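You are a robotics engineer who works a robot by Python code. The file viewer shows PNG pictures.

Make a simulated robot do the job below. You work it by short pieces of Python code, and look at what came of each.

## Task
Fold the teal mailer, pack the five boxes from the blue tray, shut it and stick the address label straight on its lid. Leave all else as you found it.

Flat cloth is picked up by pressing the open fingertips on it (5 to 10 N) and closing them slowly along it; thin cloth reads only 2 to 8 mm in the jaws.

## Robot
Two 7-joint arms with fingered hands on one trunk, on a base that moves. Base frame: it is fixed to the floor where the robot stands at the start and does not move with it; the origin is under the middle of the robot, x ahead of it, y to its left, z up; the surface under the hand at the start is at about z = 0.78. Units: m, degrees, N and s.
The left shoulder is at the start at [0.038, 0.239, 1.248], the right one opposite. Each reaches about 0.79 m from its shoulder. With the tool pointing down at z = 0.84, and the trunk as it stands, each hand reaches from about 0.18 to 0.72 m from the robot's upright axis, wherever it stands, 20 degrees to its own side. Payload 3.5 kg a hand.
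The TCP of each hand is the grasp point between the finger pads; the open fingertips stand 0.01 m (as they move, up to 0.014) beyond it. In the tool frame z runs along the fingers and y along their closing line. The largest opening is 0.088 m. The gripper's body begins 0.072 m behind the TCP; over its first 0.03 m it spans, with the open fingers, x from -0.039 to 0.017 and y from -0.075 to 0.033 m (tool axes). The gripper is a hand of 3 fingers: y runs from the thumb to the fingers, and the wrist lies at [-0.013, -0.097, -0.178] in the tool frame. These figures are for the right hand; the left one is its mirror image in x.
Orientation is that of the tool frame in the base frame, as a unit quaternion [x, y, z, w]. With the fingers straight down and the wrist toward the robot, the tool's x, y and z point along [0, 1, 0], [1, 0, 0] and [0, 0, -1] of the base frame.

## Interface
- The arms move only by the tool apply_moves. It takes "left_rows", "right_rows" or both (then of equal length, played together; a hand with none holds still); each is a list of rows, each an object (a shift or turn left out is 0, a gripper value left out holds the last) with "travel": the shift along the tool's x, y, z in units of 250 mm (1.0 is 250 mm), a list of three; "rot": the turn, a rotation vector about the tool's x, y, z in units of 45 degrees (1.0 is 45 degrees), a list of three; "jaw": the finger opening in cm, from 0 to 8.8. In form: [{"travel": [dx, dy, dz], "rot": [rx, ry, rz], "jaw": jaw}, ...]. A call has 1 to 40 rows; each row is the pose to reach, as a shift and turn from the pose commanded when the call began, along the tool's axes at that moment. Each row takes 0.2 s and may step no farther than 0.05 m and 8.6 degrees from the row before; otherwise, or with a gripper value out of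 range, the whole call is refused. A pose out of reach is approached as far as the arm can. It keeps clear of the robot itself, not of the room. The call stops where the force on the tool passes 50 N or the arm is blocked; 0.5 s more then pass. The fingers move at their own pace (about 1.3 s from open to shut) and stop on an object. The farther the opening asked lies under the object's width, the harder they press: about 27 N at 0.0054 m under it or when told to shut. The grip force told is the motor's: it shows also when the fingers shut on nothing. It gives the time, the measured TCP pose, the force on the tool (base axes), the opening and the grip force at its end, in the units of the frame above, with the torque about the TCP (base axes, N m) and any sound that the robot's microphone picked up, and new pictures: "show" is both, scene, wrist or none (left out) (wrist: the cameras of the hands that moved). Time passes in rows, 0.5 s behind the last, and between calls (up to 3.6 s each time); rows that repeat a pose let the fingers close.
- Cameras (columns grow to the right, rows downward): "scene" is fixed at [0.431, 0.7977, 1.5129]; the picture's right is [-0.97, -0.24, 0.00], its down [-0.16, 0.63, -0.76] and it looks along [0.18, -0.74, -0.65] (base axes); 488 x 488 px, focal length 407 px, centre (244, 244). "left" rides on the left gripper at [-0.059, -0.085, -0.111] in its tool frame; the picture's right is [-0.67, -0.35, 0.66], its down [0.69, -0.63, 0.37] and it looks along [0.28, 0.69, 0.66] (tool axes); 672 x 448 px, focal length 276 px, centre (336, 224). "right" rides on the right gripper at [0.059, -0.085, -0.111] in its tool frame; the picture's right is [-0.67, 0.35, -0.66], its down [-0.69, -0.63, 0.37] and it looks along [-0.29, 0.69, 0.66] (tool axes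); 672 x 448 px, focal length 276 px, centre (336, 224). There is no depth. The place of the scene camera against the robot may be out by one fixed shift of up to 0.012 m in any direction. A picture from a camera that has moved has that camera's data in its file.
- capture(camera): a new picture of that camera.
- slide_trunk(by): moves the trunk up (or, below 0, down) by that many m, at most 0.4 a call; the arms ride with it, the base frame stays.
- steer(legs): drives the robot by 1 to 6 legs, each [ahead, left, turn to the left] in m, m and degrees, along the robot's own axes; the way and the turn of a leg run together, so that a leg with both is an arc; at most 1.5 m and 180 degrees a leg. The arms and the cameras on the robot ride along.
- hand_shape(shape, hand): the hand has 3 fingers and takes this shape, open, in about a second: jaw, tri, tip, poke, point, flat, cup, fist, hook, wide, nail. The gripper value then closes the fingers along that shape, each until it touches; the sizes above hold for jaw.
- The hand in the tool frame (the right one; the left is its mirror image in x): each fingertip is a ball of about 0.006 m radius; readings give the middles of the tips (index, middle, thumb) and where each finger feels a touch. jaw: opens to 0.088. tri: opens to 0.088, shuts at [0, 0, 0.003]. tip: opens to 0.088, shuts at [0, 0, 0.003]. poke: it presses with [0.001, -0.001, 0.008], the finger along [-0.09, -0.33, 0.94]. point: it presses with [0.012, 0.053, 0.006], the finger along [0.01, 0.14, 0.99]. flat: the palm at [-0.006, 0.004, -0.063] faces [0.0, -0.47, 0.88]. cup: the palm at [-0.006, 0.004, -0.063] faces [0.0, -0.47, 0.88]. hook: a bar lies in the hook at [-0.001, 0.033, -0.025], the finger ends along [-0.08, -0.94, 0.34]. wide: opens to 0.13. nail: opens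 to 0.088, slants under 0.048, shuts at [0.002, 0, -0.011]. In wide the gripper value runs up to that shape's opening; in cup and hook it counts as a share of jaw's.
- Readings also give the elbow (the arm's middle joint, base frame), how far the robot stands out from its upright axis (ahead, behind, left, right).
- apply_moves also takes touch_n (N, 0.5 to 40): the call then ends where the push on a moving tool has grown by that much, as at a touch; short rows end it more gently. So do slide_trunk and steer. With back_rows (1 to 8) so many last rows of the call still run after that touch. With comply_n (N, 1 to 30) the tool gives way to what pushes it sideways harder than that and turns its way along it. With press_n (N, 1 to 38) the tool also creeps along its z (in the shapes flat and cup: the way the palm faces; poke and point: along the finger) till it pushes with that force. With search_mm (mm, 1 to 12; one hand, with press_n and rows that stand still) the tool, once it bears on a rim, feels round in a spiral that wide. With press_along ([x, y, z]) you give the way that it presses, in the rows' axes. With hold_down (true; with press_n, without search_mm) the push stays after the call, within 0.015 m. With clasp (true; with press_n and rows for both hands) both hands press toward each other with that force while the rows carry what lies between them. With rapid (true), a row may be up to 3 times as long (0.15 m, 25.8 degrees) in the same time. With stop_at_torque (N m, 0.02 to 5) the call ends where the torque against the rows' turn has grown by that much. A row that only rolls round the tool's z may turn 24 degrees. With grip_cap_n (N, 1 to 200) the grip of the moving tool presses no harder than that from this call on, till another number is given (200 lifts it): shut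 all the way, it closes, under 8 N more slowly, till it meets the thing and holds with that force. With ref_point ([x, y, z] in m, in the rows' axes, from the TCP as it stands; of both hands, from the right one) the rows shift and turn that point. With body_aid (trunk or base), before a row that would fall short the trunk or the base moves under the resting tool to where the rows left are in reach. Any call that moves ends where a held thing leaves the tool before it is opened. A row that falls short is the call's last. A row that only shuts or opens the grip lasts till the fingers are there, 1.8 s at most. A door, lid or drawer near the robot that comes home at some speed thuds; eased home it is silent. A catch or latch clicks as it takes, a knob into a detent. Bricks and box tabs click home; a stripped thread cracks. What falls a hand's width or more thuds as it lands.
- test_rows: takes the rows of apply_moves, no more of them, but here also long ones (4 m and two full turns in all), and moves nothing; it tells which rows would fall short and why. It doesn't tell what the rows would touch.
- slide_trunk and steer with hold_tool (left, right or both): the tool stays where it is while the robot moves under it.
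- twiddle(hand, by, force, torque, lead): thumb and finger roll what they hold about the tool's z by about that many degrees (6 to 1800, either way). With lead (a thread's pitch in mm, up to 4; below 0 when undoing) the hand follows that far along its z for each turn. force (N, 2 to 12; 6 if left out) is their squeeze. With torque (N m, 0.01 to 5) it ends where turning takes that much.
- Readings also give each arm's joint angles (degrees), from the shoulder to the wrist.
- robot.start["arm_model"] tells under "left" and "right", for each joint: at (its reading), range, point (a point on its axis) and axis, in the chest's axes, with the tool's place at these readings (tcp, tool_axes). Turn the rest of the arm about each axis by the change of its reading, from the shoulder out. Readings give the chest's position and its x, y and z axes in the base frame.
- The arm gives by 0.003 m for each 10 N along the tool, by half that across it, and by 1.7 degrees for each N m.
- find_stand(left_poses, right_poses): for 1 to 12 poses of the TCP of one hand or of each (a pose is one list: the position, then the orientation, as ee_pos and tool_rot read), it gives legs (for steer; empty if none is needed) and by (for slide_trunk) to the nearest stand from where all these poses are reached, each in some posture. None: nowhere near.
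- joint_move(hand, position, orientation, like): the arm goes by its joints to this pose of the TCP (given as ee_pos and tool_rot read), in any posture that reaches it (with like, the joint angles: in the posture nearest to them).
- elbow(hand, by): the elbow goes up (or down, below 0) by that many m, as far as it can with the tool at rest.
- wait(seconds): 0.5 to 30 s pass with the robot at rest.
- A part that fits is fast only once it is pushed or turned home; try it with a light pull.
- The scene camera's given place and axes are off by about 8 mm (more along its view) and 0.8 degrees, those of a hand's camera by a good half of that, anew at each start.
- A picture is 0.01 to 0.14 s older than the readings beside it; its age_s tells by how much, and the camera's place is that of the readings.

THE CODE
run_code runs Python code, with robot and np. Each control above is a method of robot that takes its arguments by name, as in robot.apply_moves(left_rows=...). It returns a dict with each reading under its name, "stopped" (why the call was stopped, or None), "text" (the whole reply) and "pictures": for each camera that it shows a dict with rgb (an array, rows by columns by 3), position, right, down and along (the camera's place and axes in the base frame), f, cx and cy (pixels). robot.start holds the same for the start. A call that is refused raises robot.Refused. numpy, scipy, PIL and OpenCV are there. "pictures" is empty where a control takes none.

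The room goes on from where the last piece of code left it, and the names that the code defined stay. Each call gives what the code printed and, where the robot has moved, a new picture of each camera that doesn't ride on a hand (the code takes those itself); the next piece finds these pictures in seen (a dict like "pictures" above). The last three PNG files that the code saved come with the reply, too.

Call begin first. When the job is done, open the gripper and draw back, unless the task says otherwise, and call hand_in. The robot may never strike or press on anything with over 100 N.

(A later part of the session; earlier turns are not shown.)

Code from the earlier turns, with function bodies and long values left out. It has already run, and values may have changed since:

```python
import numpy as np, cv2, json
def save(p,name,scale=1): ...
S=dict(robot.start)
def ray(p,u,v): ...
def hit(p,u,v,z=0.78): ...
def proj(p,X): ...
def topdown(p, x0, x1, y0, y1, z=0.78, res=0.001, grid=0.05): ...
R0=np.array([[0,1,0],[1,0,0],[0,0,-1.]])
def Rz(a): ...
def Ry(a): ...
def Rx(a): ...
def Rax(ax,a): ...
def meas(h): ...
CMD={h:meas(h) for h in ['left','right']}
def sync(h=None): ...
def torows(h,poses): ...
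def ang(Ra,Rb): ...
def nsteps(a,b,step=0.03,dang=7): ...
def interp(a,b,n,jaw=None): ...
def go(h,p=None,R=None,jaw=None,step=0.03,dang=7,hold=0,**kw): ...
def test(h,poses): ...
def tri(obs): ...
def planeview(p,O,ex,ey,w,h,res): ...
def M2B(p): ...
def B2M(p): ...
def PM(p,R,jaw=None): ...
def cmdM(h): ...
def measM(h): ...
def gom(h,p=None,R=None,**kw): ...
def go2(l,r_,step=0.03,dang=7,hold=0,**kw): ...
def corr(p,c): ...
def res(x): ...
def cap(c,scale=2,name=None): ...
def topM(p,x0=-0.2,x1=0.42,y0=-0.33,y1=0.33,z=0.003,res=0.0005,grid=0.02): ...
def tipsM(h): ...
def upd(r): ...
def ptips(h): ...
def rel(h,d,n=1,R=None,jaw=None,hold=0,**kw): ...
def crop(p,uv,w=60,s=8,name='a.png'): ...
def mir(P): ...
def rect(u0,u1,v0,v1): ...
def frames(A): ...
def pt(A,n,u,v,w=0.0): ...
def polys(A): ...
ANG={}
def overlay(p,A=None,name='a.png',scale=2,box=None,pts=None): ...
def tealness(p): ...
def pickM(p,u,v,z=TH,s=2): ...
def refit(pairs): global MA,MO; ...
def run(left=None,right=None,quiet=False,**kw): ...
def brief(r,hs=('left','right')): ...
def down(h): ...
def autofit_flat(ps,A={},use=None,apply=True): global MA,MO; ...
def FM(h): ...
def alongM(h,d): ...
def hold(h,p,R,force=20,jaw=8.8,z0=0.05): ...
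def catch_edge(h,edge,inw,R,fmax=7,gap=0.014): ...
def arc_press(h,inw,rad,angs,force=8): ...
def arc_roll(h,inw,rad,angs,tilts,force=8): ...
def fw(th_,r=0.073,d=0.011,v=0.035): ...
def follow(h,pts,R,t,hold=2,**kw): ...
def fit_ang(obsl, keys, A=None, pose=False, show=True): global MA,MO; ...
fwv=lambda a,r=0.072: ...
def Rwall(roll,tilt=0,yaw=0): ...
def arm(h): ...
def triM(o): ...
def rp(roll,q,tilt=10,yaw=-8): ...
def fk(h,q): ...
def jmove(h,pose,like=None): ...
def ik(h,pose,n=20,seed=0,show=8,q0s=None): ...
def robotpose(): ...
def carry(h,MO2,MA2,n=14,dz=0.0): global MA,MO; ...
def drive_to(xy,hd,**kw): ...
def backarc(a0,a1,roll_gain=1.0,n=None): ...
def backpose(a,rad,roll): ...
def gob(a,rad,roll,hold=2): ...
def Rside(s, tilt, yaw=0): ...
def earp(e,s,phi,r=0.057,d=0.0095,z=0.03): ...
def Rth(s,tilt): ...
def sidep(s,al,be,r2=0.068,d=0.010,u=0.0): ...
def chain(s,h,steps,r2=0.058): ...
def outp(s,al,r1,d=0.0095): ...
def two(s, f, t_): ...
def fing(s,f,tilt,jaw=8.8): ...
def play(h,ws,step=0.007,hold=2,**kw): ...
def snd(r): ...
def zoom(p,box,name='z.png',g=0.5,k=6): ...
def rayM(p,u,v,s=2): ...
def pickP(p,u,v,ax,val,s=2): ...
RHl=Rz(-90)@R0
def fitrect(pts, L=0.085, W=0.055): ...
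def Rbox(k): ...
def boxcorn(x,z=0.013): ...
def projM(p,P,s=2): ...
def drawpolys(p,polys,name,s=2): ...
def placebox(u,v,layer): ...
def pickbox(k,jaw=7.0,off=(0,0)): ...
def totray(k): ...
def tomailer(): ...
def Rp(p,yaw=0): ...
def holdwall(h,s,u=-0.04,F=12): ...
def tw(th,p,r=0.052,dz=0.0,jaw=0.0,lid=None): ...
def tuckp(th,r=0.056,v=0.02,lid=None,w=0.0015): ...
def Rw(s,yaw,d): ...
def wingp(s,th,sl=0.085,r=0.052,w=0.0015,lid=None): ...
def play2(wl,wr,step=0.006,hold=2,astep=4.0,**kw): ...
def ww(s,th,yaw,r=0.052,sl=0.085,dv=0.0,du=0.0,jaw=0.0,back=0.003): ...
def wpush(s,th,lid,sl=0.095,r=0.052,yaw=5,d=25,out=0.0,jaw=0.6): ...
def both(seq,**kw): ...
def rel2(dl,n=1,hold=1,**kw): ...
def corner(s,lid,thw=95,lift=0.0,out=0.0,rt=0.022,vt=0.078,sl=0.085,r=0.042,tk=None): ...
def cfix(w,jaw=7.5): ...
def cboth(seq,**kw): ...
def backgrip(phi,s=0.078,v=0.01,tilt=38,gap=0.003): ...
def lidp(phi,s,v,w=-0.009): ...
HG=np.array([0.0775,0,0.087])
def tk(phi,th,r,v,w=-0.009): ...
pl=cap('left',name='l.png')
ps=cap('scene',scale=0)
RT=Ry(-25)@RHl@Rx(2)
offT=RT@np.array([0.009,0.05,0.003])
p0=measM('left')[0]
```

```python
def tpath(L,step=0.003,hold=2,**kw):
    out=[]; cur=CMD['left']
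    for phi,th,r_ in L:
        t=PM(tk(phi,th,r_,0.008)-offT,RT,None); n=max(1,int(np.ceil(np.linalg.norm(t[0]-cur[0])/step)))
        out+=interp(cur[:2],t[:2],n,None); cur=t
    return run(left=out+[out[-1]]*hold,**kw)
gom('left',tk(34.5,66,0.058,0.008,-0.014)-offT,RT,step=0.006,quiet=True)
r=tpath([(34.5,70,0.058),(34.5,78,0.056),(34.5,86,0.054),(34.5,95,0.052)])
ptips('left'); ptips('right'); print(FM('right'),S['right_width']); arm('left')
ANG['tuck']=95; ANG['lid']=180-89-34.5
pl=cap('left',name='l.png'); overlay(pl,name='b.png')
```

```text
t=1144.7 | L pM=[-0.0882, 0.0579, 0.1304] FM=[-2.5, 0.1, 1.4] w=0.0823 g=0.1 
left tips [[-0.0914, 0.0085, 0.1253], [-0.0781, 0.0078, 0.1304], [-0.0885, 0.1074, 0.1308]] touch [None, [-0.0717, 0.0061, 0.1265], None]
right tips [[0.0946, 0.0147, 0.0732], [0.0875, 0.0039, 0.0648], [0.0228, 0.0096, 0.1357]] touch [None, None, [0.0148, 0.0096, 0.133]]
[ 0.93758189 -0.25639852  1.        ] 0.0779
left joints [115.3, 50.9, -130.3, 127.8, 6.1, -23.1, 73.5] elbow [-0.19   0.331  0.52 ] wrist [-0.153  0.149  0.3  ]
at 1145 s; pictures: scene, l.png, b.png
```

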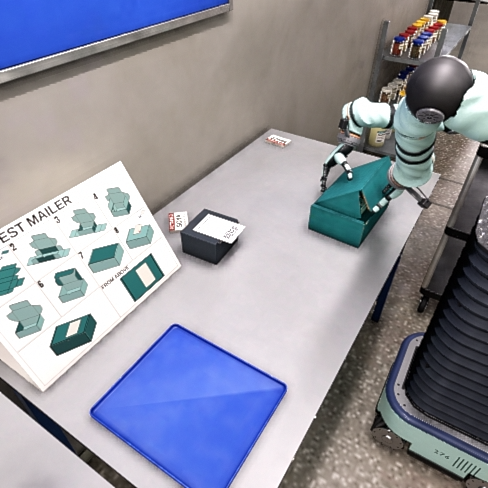

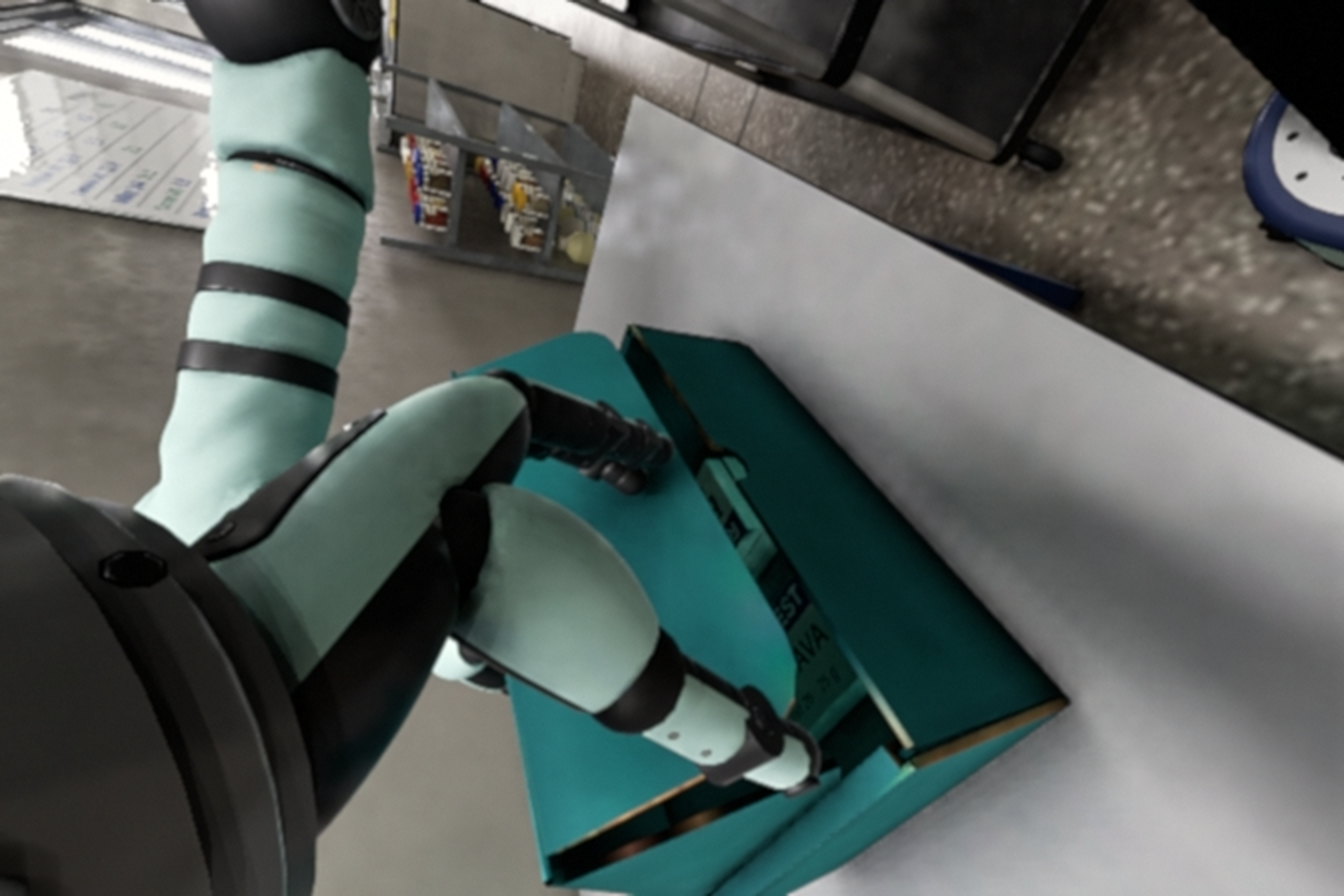

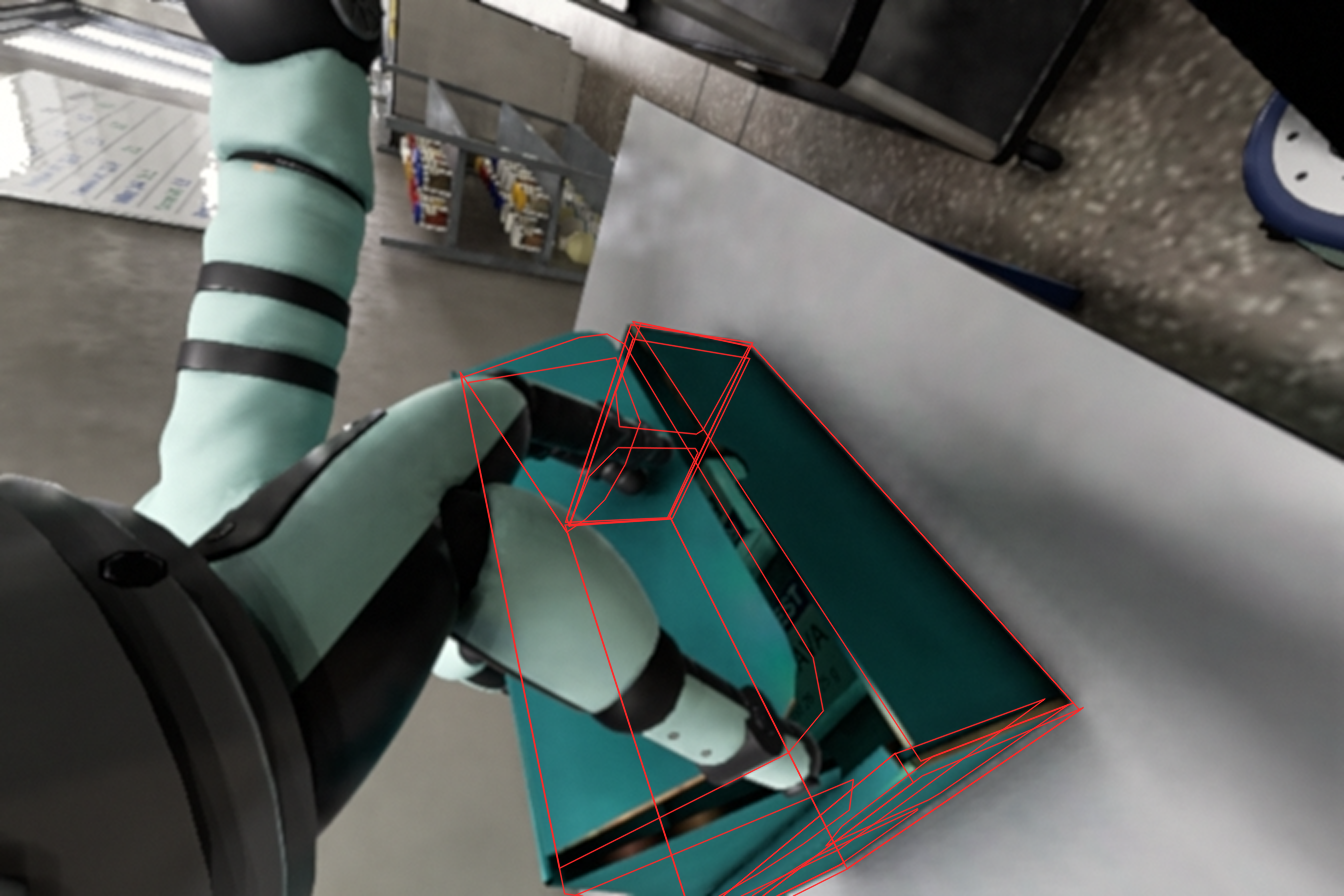

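```python
r=tpath([(34.5,101,0.051),(34.5,108,0.050)],step=0.002)
ptips('left'); ptips('right'); print(FM('right'),S['right_width'])
pl=cap('left',name='l.png'); ANG['tuck']=106; overlay(pl,name='b.png'); ps=cap('scene',scale=0); zoom(ps,(300,140,420,260),'c.png',g=0.7,k=7)
```

```text
t=1149.1 | L pM=[-0.0782, 0.0579, 0.1258] FM=[-3.0, 0.5, 0.6] w=0.0825 g=0.0 
left tips [[-0.0814, 0.0084, 0.1207], [-0.0681, 0.0078, 0.1258], [-0.0785, 0.1074, 0.1262]] touch [None, [-0.0613, 0.0065, 0.1211], None]
right tips [[0.0946, 0.0149, 0.0734], [0.0876, 0.0041, 0.065], [0.0228, 0.0099, 0.1359]] touch [None, None, [0.0151, 0.011, 0.1335]]
[ 1.38700988 -0.25259371  1.33      ] 0.0779
at 1151 s; pictures: scene, l.png, b.png, c.png
```

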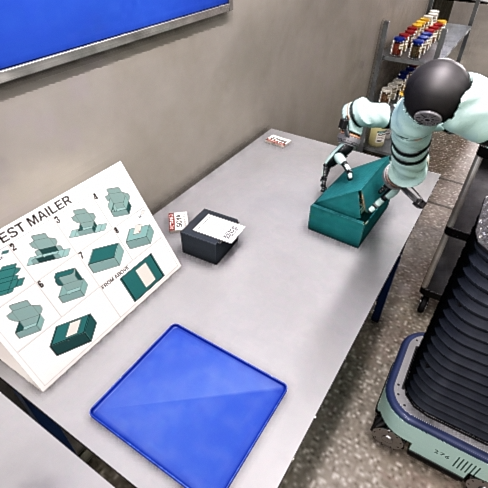

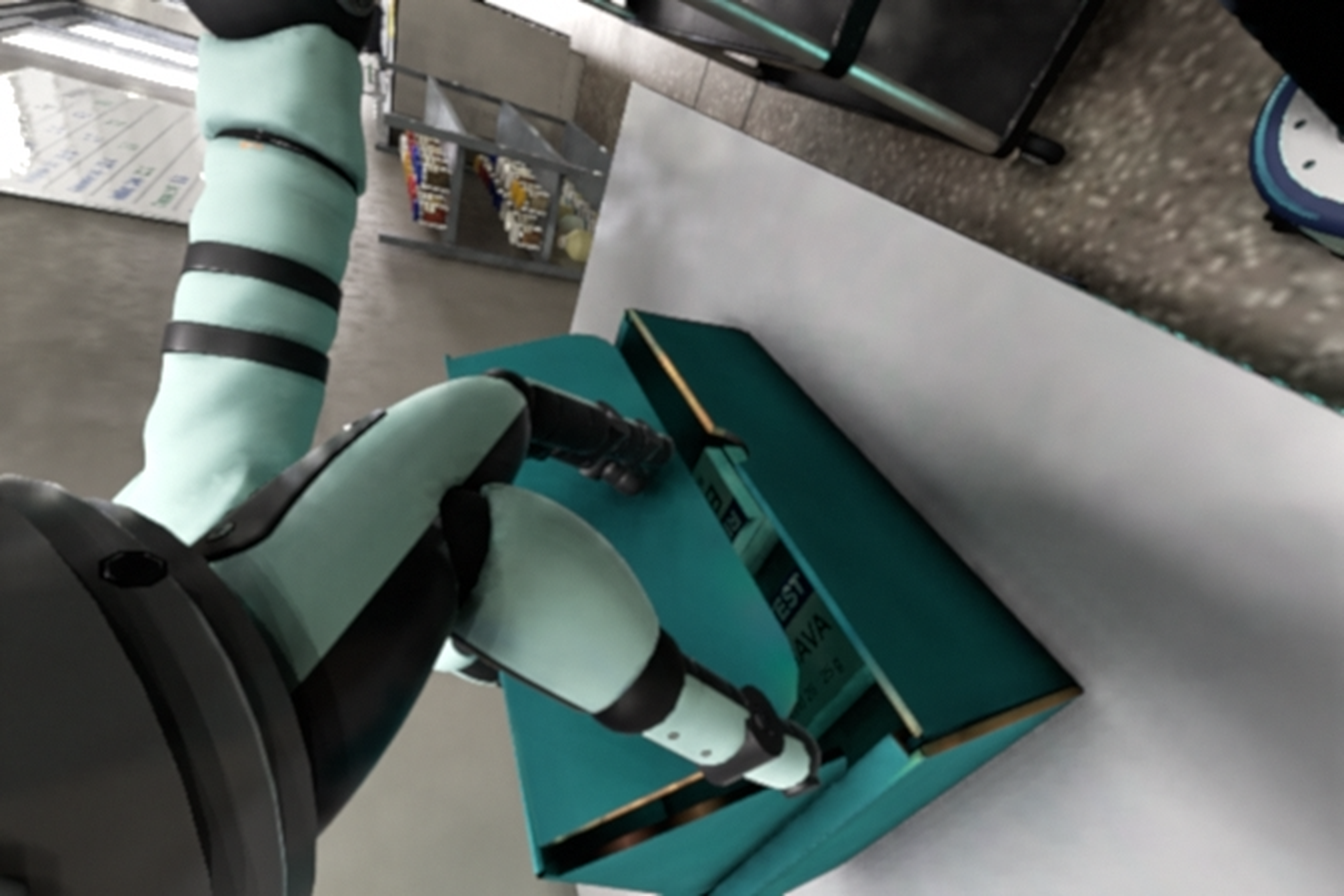

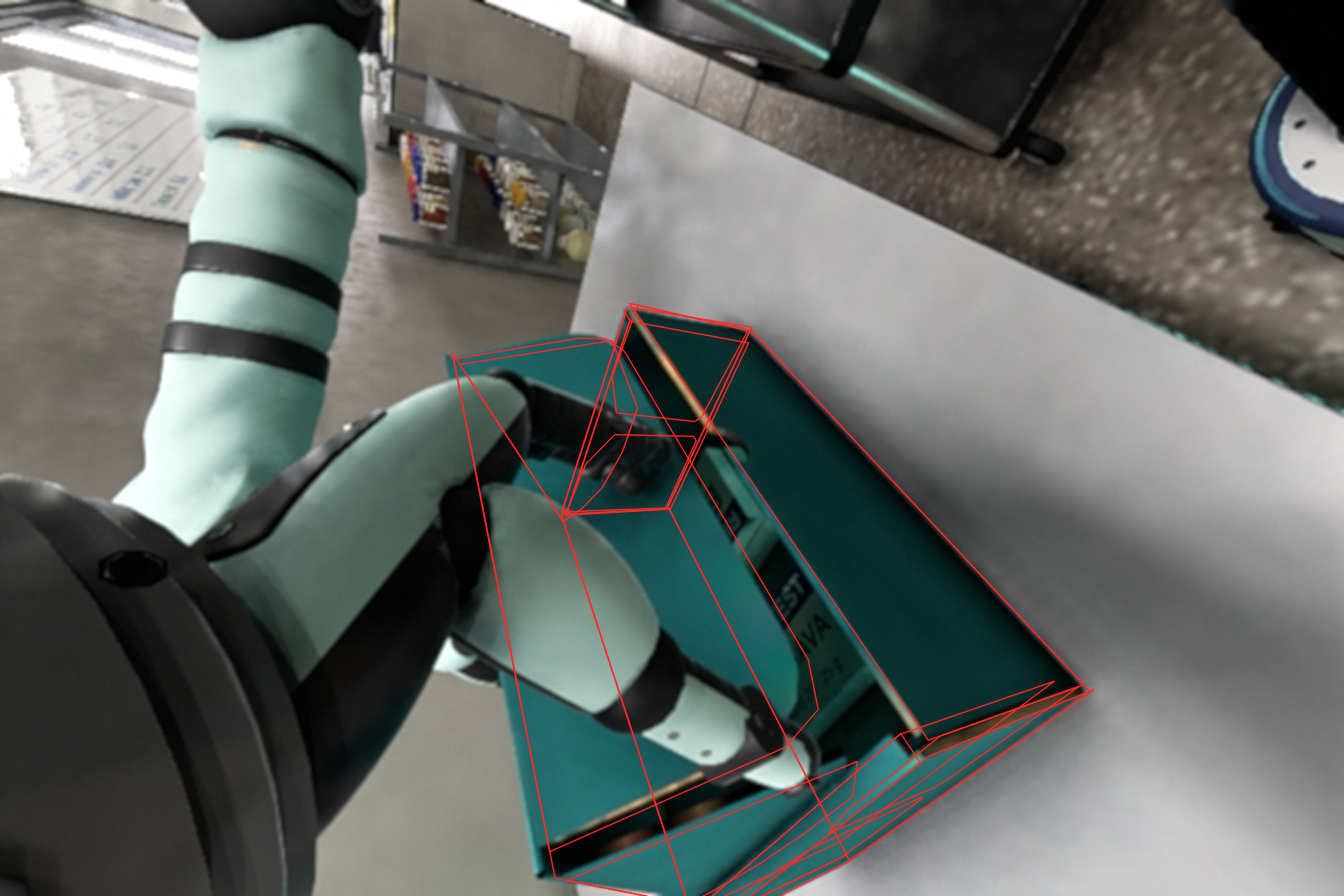

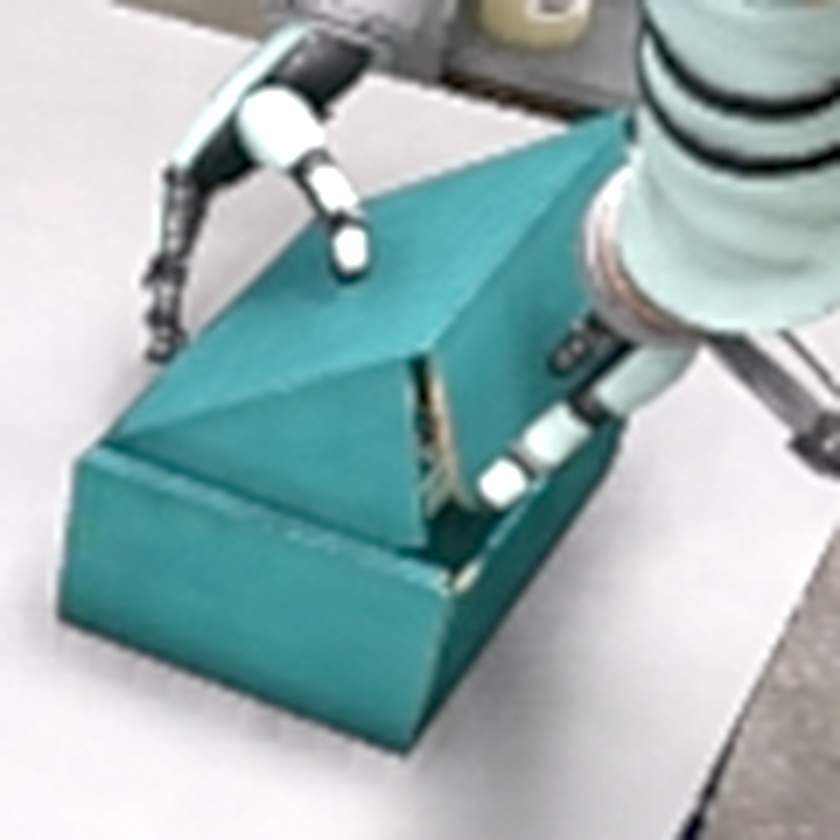

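```python
pR,RR=cmdM('right'); wl=[];wr=[]
for d,r_ in ((2,0.049),(4,0.048),(6,0.046),(8.5,0.044)):
    Q=Ry(-d); wr.append((HG+Q@(pR-HG),Q@RR,None)); wl.append((tk(34.5-d,109,r_,0.008)-offT,RT,None))
r=play2(wl,wr,step=0.002); print(FM('left'),FM('right'),S['right_width'])
ANG['lid']=180-89-26
pl=cap('left',name='l.png'); overlay(pl,name='b.png'); ps=cap('scene',scale=0); zoom(ps,(300,140,420,260),'c.png',g=0.7,k=7)
```

```text
t=1155.4 | L pM=[-0.0801, 0.0581, 0.1087] FM=[-1.8, 0.1, -0.7] w=0.0825 g=0.1 | R pM=[0.0533, 0.0079, 0.1034] FM=[1.5, 0.7, 3.0] w=0.0779 g=0.0 
left tips [[-0.0834, 0.0087, 0.1034], [-0.0703, 0.0093, 0.1073], [-0.0803, 0.1076, 0.1092]] touch [None, [-0.0641, 0.007, 0.1034], None]
right tips [[0.0953, 0.0137, 0.0772], [0.0896, 0.0029, 0.0679], [0.0154, 0.0086, 0.1289]] touch [None, None, [0.0074, 0.0088, 0.1243]]
[-1.75230823  0.08840747 -0.67      ] [1.45027656 0.68468818 3.        ] 0.0779
at 1158 s; pictures: scene, l.png, b.png, c.png
```

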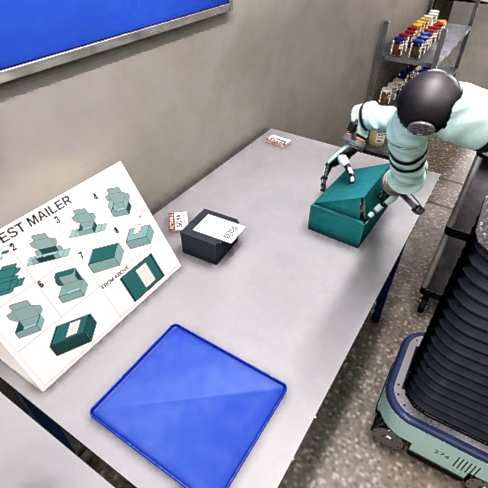

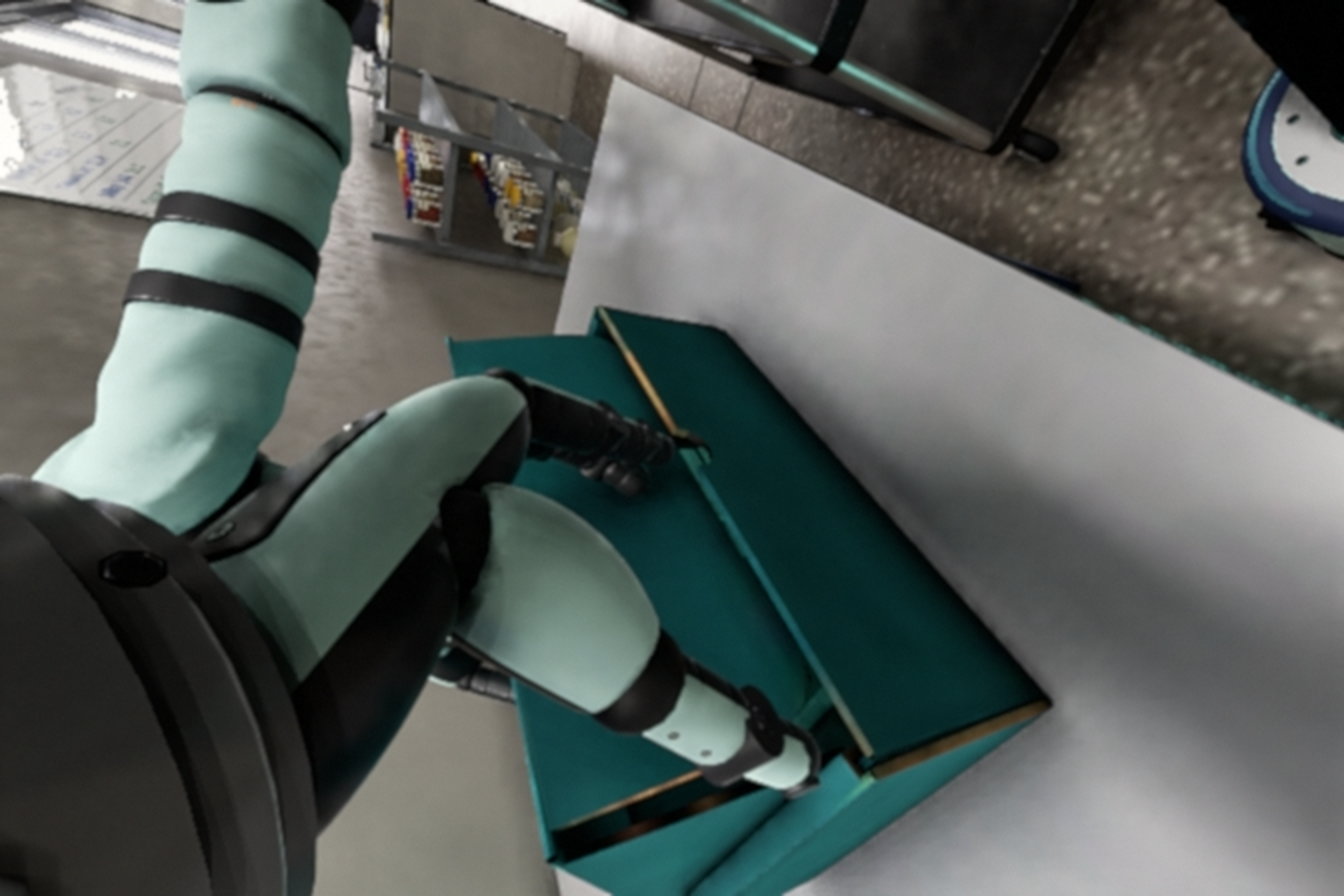

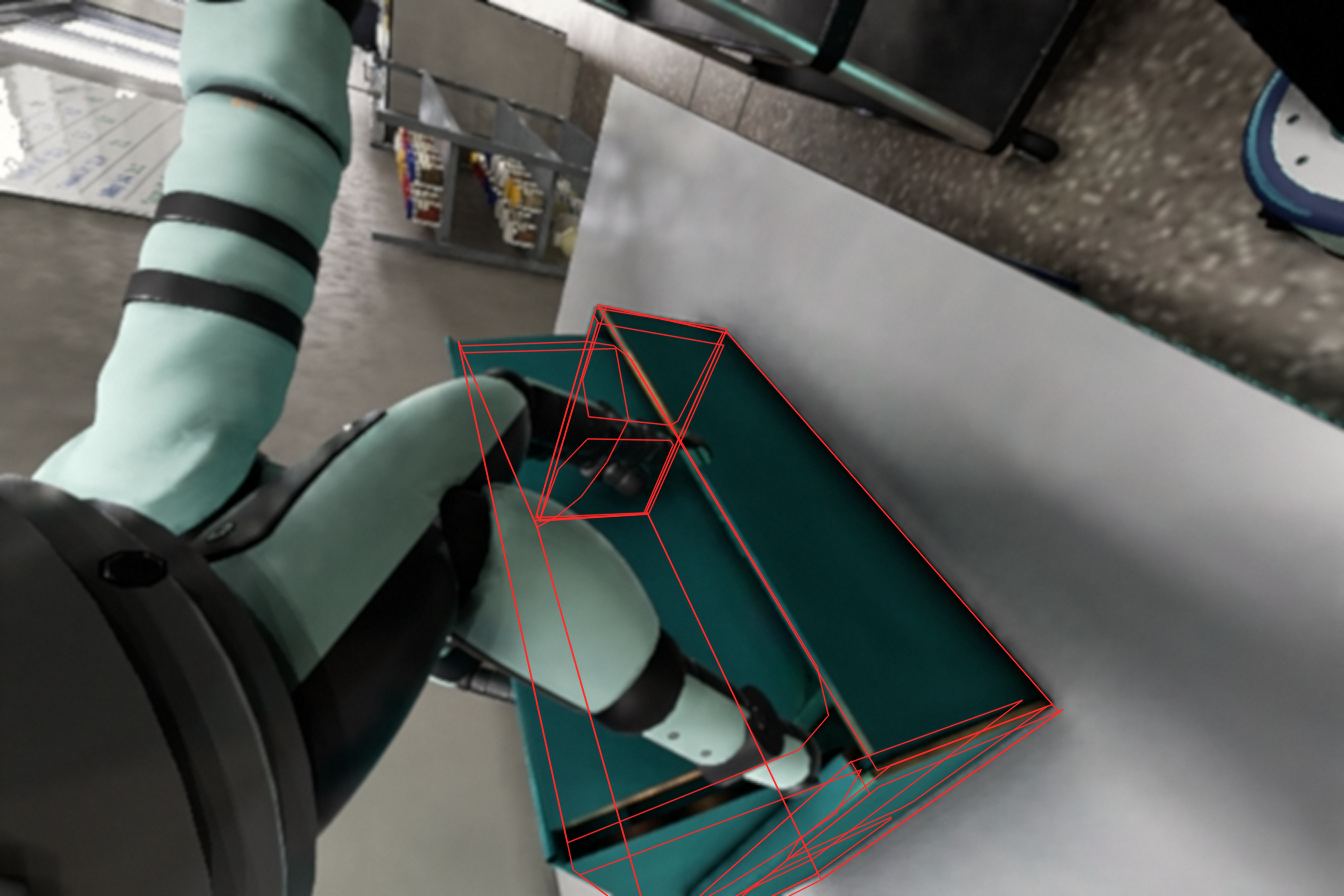

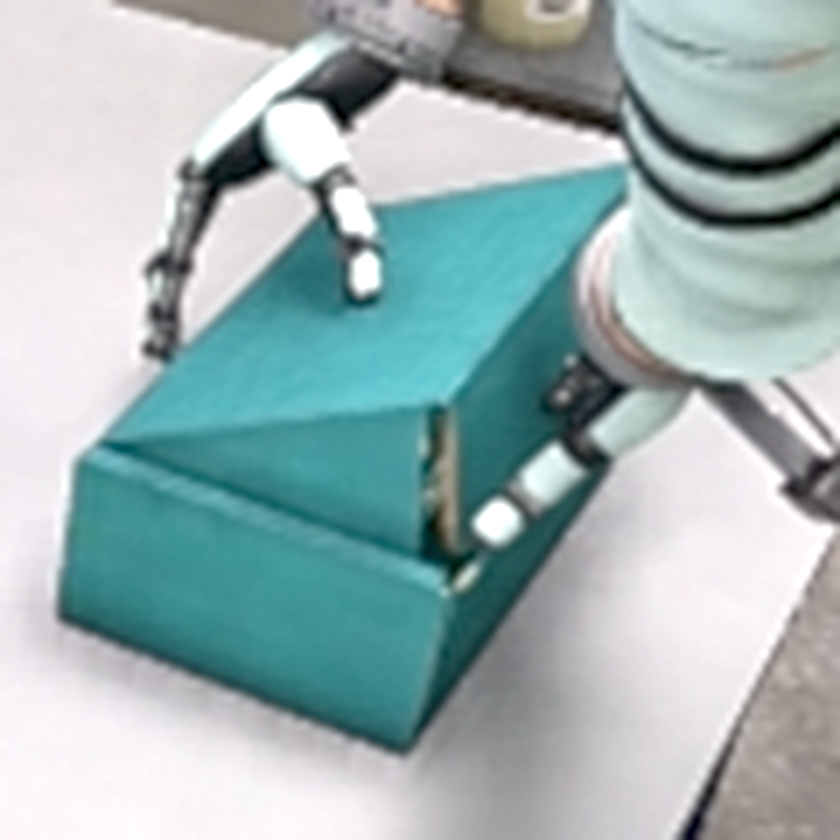

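```python
pR,RR=cmdM('right'); pL,RL=cmdM('left'); wl=[];wr=[]
for d,dl in ((2,(-0.002,0,0)),(4,(-0.005,0,0.001)),(7,(-0.012,0,0.003))):
    Q=Ry(-d); wr.append((HG+Q@(pR-HG),Q@RR,None)); wl.append((pL+dl,RT,None))
r=play2(wl,wr,step=0.002); print(FM('left'),FM('right'),S['right_width'])
r=gom('left',pL+[-0.025,0.01,0.02],RT,step=0.006,hold=1); ptips('left'); ptips('right'); print(FM('right'))
ANG['lid']=180-89-20; ANG['tuck']=100
pl=cap('left',name='l.png'); ps=cap('scene',scale=0); zoom(ps,(300,140,420,260),'c.png',g=0.7,k=7)
```

```text
t=1161.9 | L pM=[-0.0912, 0.0583, 0.1111] FM=[0.0, -0.4, 0.0] w=0.0825 g=0.1 | R pM=[0.0519, 0.0073, 0.1002] FM=[-0.3, 0.2, 0.0] w=0.0821 g=0.1 
left tips [[-0.0945, 0.0089, 0.106], [-0.0804, 0.0088, 0.1104], [-0.0915, 0.1078, 0.1115]] touch None
right tips [[0.097, 0.0128, 0.0797], [0.0925, 0.0021, 0.0698], [0.0066, 0.0081, 0.1218]] touch None
[ 0.04106244 -0.43487225  0.03      ] [-0.26227163  0.1766737   0.01      ] 0.0821
t=1163.3 | L pM=[-0.1043, 0.0695, 0.1309] FM=[-1.0, -0.2, 0.3] w=0.0825 g=0.1 
left tips [[-0.1074, 0.0201, 0.1258], [-0.0934, 0.02, 0.1302], [-0.1047, 0.1191, 0.1313]] touch None
right tips [[0.0967, 0.0128, 0.0799], [0.0921, 0.002, 0.0699], [0.0063, 0.0081, 0.122]] touch None
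[-0.70442175  0.15424007 -0.4       ]
at 1163 s; pictures: scene, l.png, c.png
```

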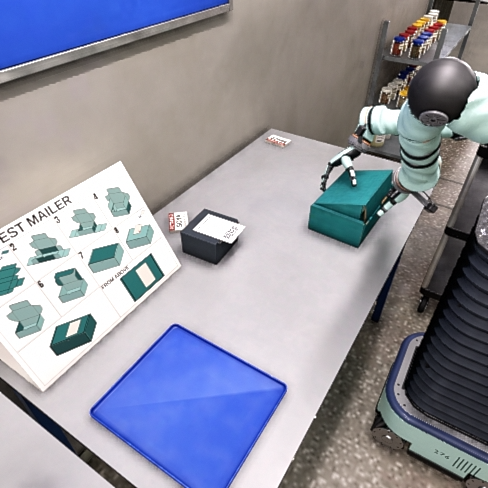

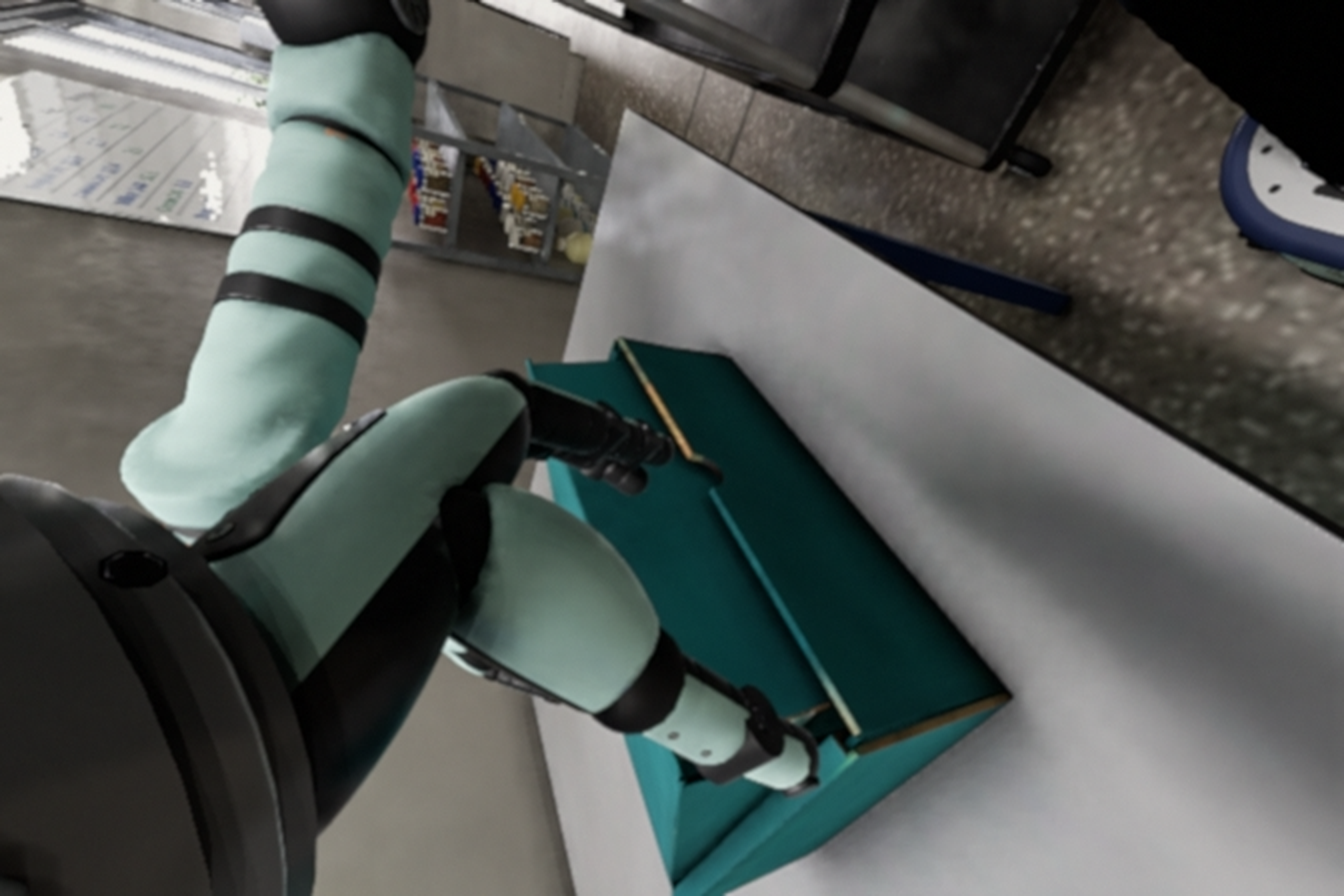

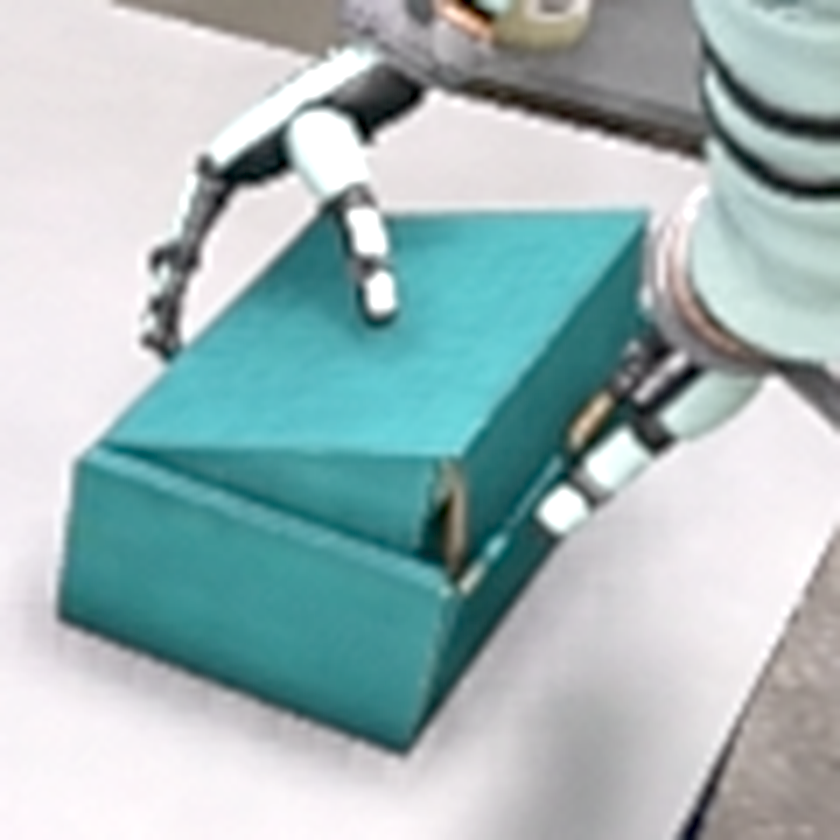

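```python
pL,RL=cmdM('left')
gom('left',pL+[0.0,0.03,0.04],RL,quiet=True)
r=gom('left',(-0.05,0.26,0.2),Ry(-10)@RHl); arm('left')
pR,RR=cmdM('right')
gom('right',pR+[0.02,0,0.05],RR,step=0.015,quiet=True)
RP=Rz(80)@R0
test('right',[PM((0.0,-0.02,0.2),RP,6.0),PM((-0.045,0,0.17),RP,6.0),PM((-0.052,0,0.095),RP,6.0)])
```

```text
t=1165.8 | L pM=[-0.0517, 0.2607, 0.2012] FM=[-0.4, -0.7, -1.1] w=0.0825 g=0.0 
left joints [124.4, 80.0, -140.0, 105.8, -29.0, 44.6, 65.7] elbow [-0.298  0.438  0.543] wrist [-0.07   0.357  0.379]
every row is in reach
right fingertips at the last pose, as now bent (base frame): [[0.314, -0.174, 0.873], [0.326, -0.182, 0.871], [0.266, -0.262, 0.874]]
at 1167 s; pictures: scene
```

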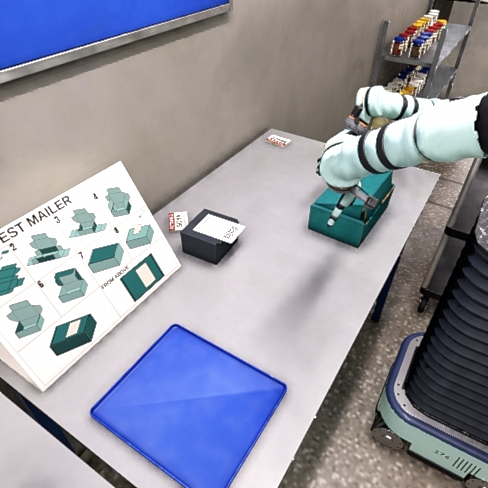

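```python
gom('right',(0.0,-0.01,0.2),RP,jaw=2.0,quiet=True)
gom('right',(-0.043,0,0.165),RP,jaw=2.0,hold=3,quiet=True)
pr=cap('right',name='r0.png')
for u,z in ((-0.044,0.142),(-0.048,0.125),(-0.051,0.112),(-0.052,0.104)):
    r=gom('right',(u,0,z),RP,step=0.003,hold=2,touch_n=12)
    if r['stopped']: break
ptips('right')
pr=cap('right',name='r.png')
```

```text
t=1173.8 | R pM=[-0.0439, -0.0019, 0.1425] FM=[0.1, -0.2, 2.6] w=0.0215 g=0.0 
t=1176.0 | R pM=[-0.0494, -0.0007, 0.1233] FM=[0.1, -0.1, 1.3] w=0.0194 g=0.1 
t=1178.4 | R pM=[-0.0514, -0.0001, 0.1114] FM=[0.3, -0.5, 1.0] w=0.0231 g=0.1 
t=1179.8 | R pM=[-0.0512, 0.0006, 0.1055] FM=[0.2, 0.4, 1.3] w=0.0208 g=0.0 
right tips [[-0.0522, 0.0182, 0.1027], [-0.0402, 0.0152, 0.1025], [-0.0546, -0.0169, 0.1023]] touch [None, None, [-0.0572, -0.0176, 0.0966]]
at 1180 s; pictures: scene, r0.png, r.png
```

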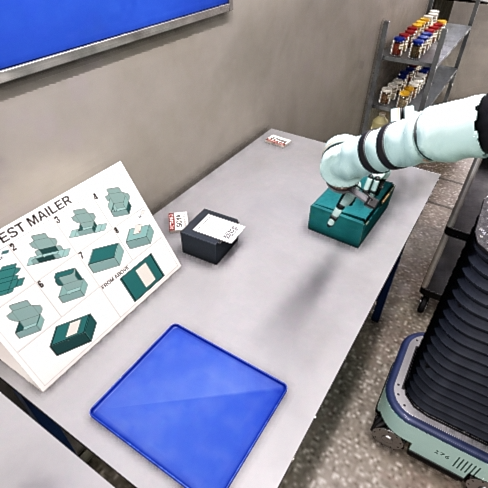

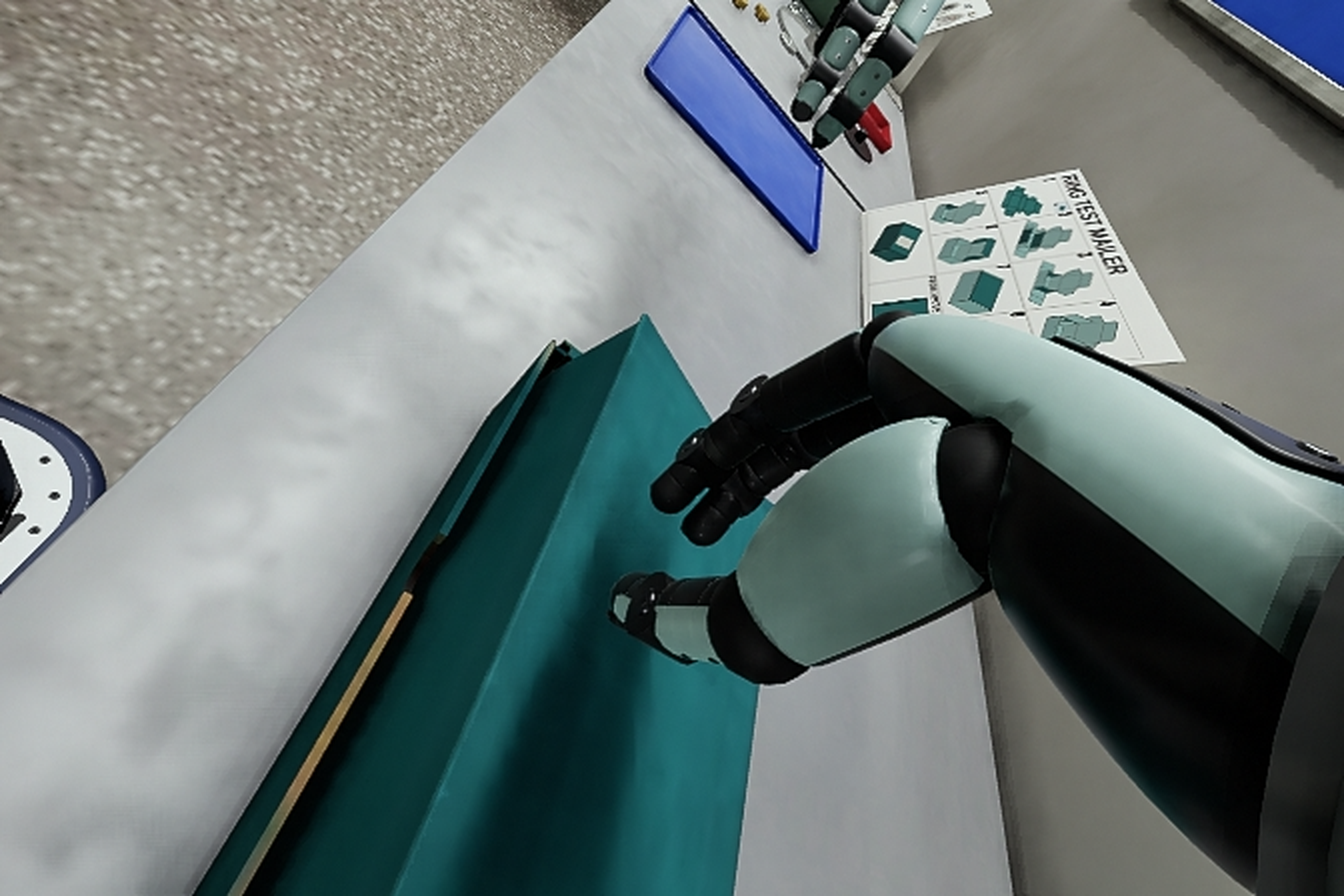

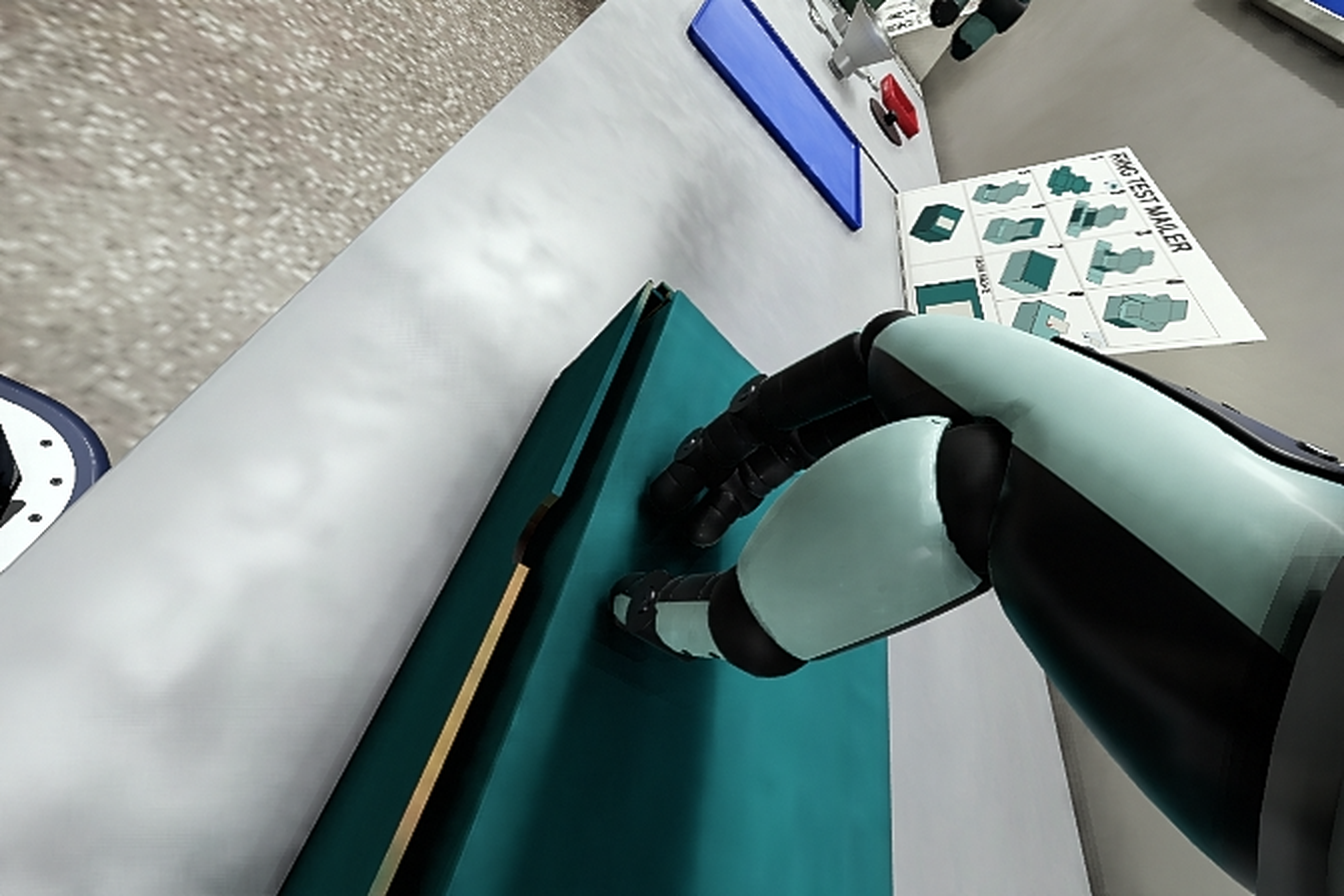

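```python
for z in (0.101,0.098,0.096,0.094):
    r=gom('right',(-0.052,0,z),RP,step=0.0015,hold=3,touch_n=8); ptips('right')
    if r['stopped'] or FM('right')[2]>7: break
pr=cap('right',name='r.png')
```

```text
t=1181.0 | R pM=[-0.0522, 0.0006, 0.1003] FM=[-0.3, 0.2, 1.3] w=0.0193 g=0.0 
right tips [[-0.0539, 0.0167, 0.0961], [-0.0411, 0.0152, 0.0973], [-0.0556, -0.017, 0.0971]] touch [None, None, [-0.0583, -0.0191, 0.0894]]
t=1182.3 | R pM=[-0.0514, 0.0012, 0.0985] FM=[0.3, -0.5, 1.1] w=0.0209 g=0.0 
right tips [[-0.0536, 0.0181, 0.095], [-0.0404, 0.0158, 0.0955], [-0.0549, -0.0164, 0.0953]] touch [None, None, [-0.0579, -0.0183, 0.088]]
t=1183.8 | R pM=[-0.0525, 0.0017, 0.0962] FM=[0.2, -0.2, 0.4] w=0.0212 g=0.1 
right tips [[-0.0547, 0.0185, 0.0927], [-0.0414, 0.0163, 0.0932], [-0.0559, -0.0159, 0.093]] touch [None, None, [-0.0592, -0.0179, 0.0859]]
t=1185.3 | R pM=[-0.0514, 0.0011, 0.0935] FM=[0.1, 0.1, 0.7] w=0.0218 g=0.1 
right tips [[-0.0536, 0.018, 0.09], [-0.0404, 0.0157, 0.0905], [-0.0548, -0.0164, 0.0903]] touch [None, None, [-0.0575, -0.0182, 0.0836]]
at 1185 s; pictures: scene, r.png
```

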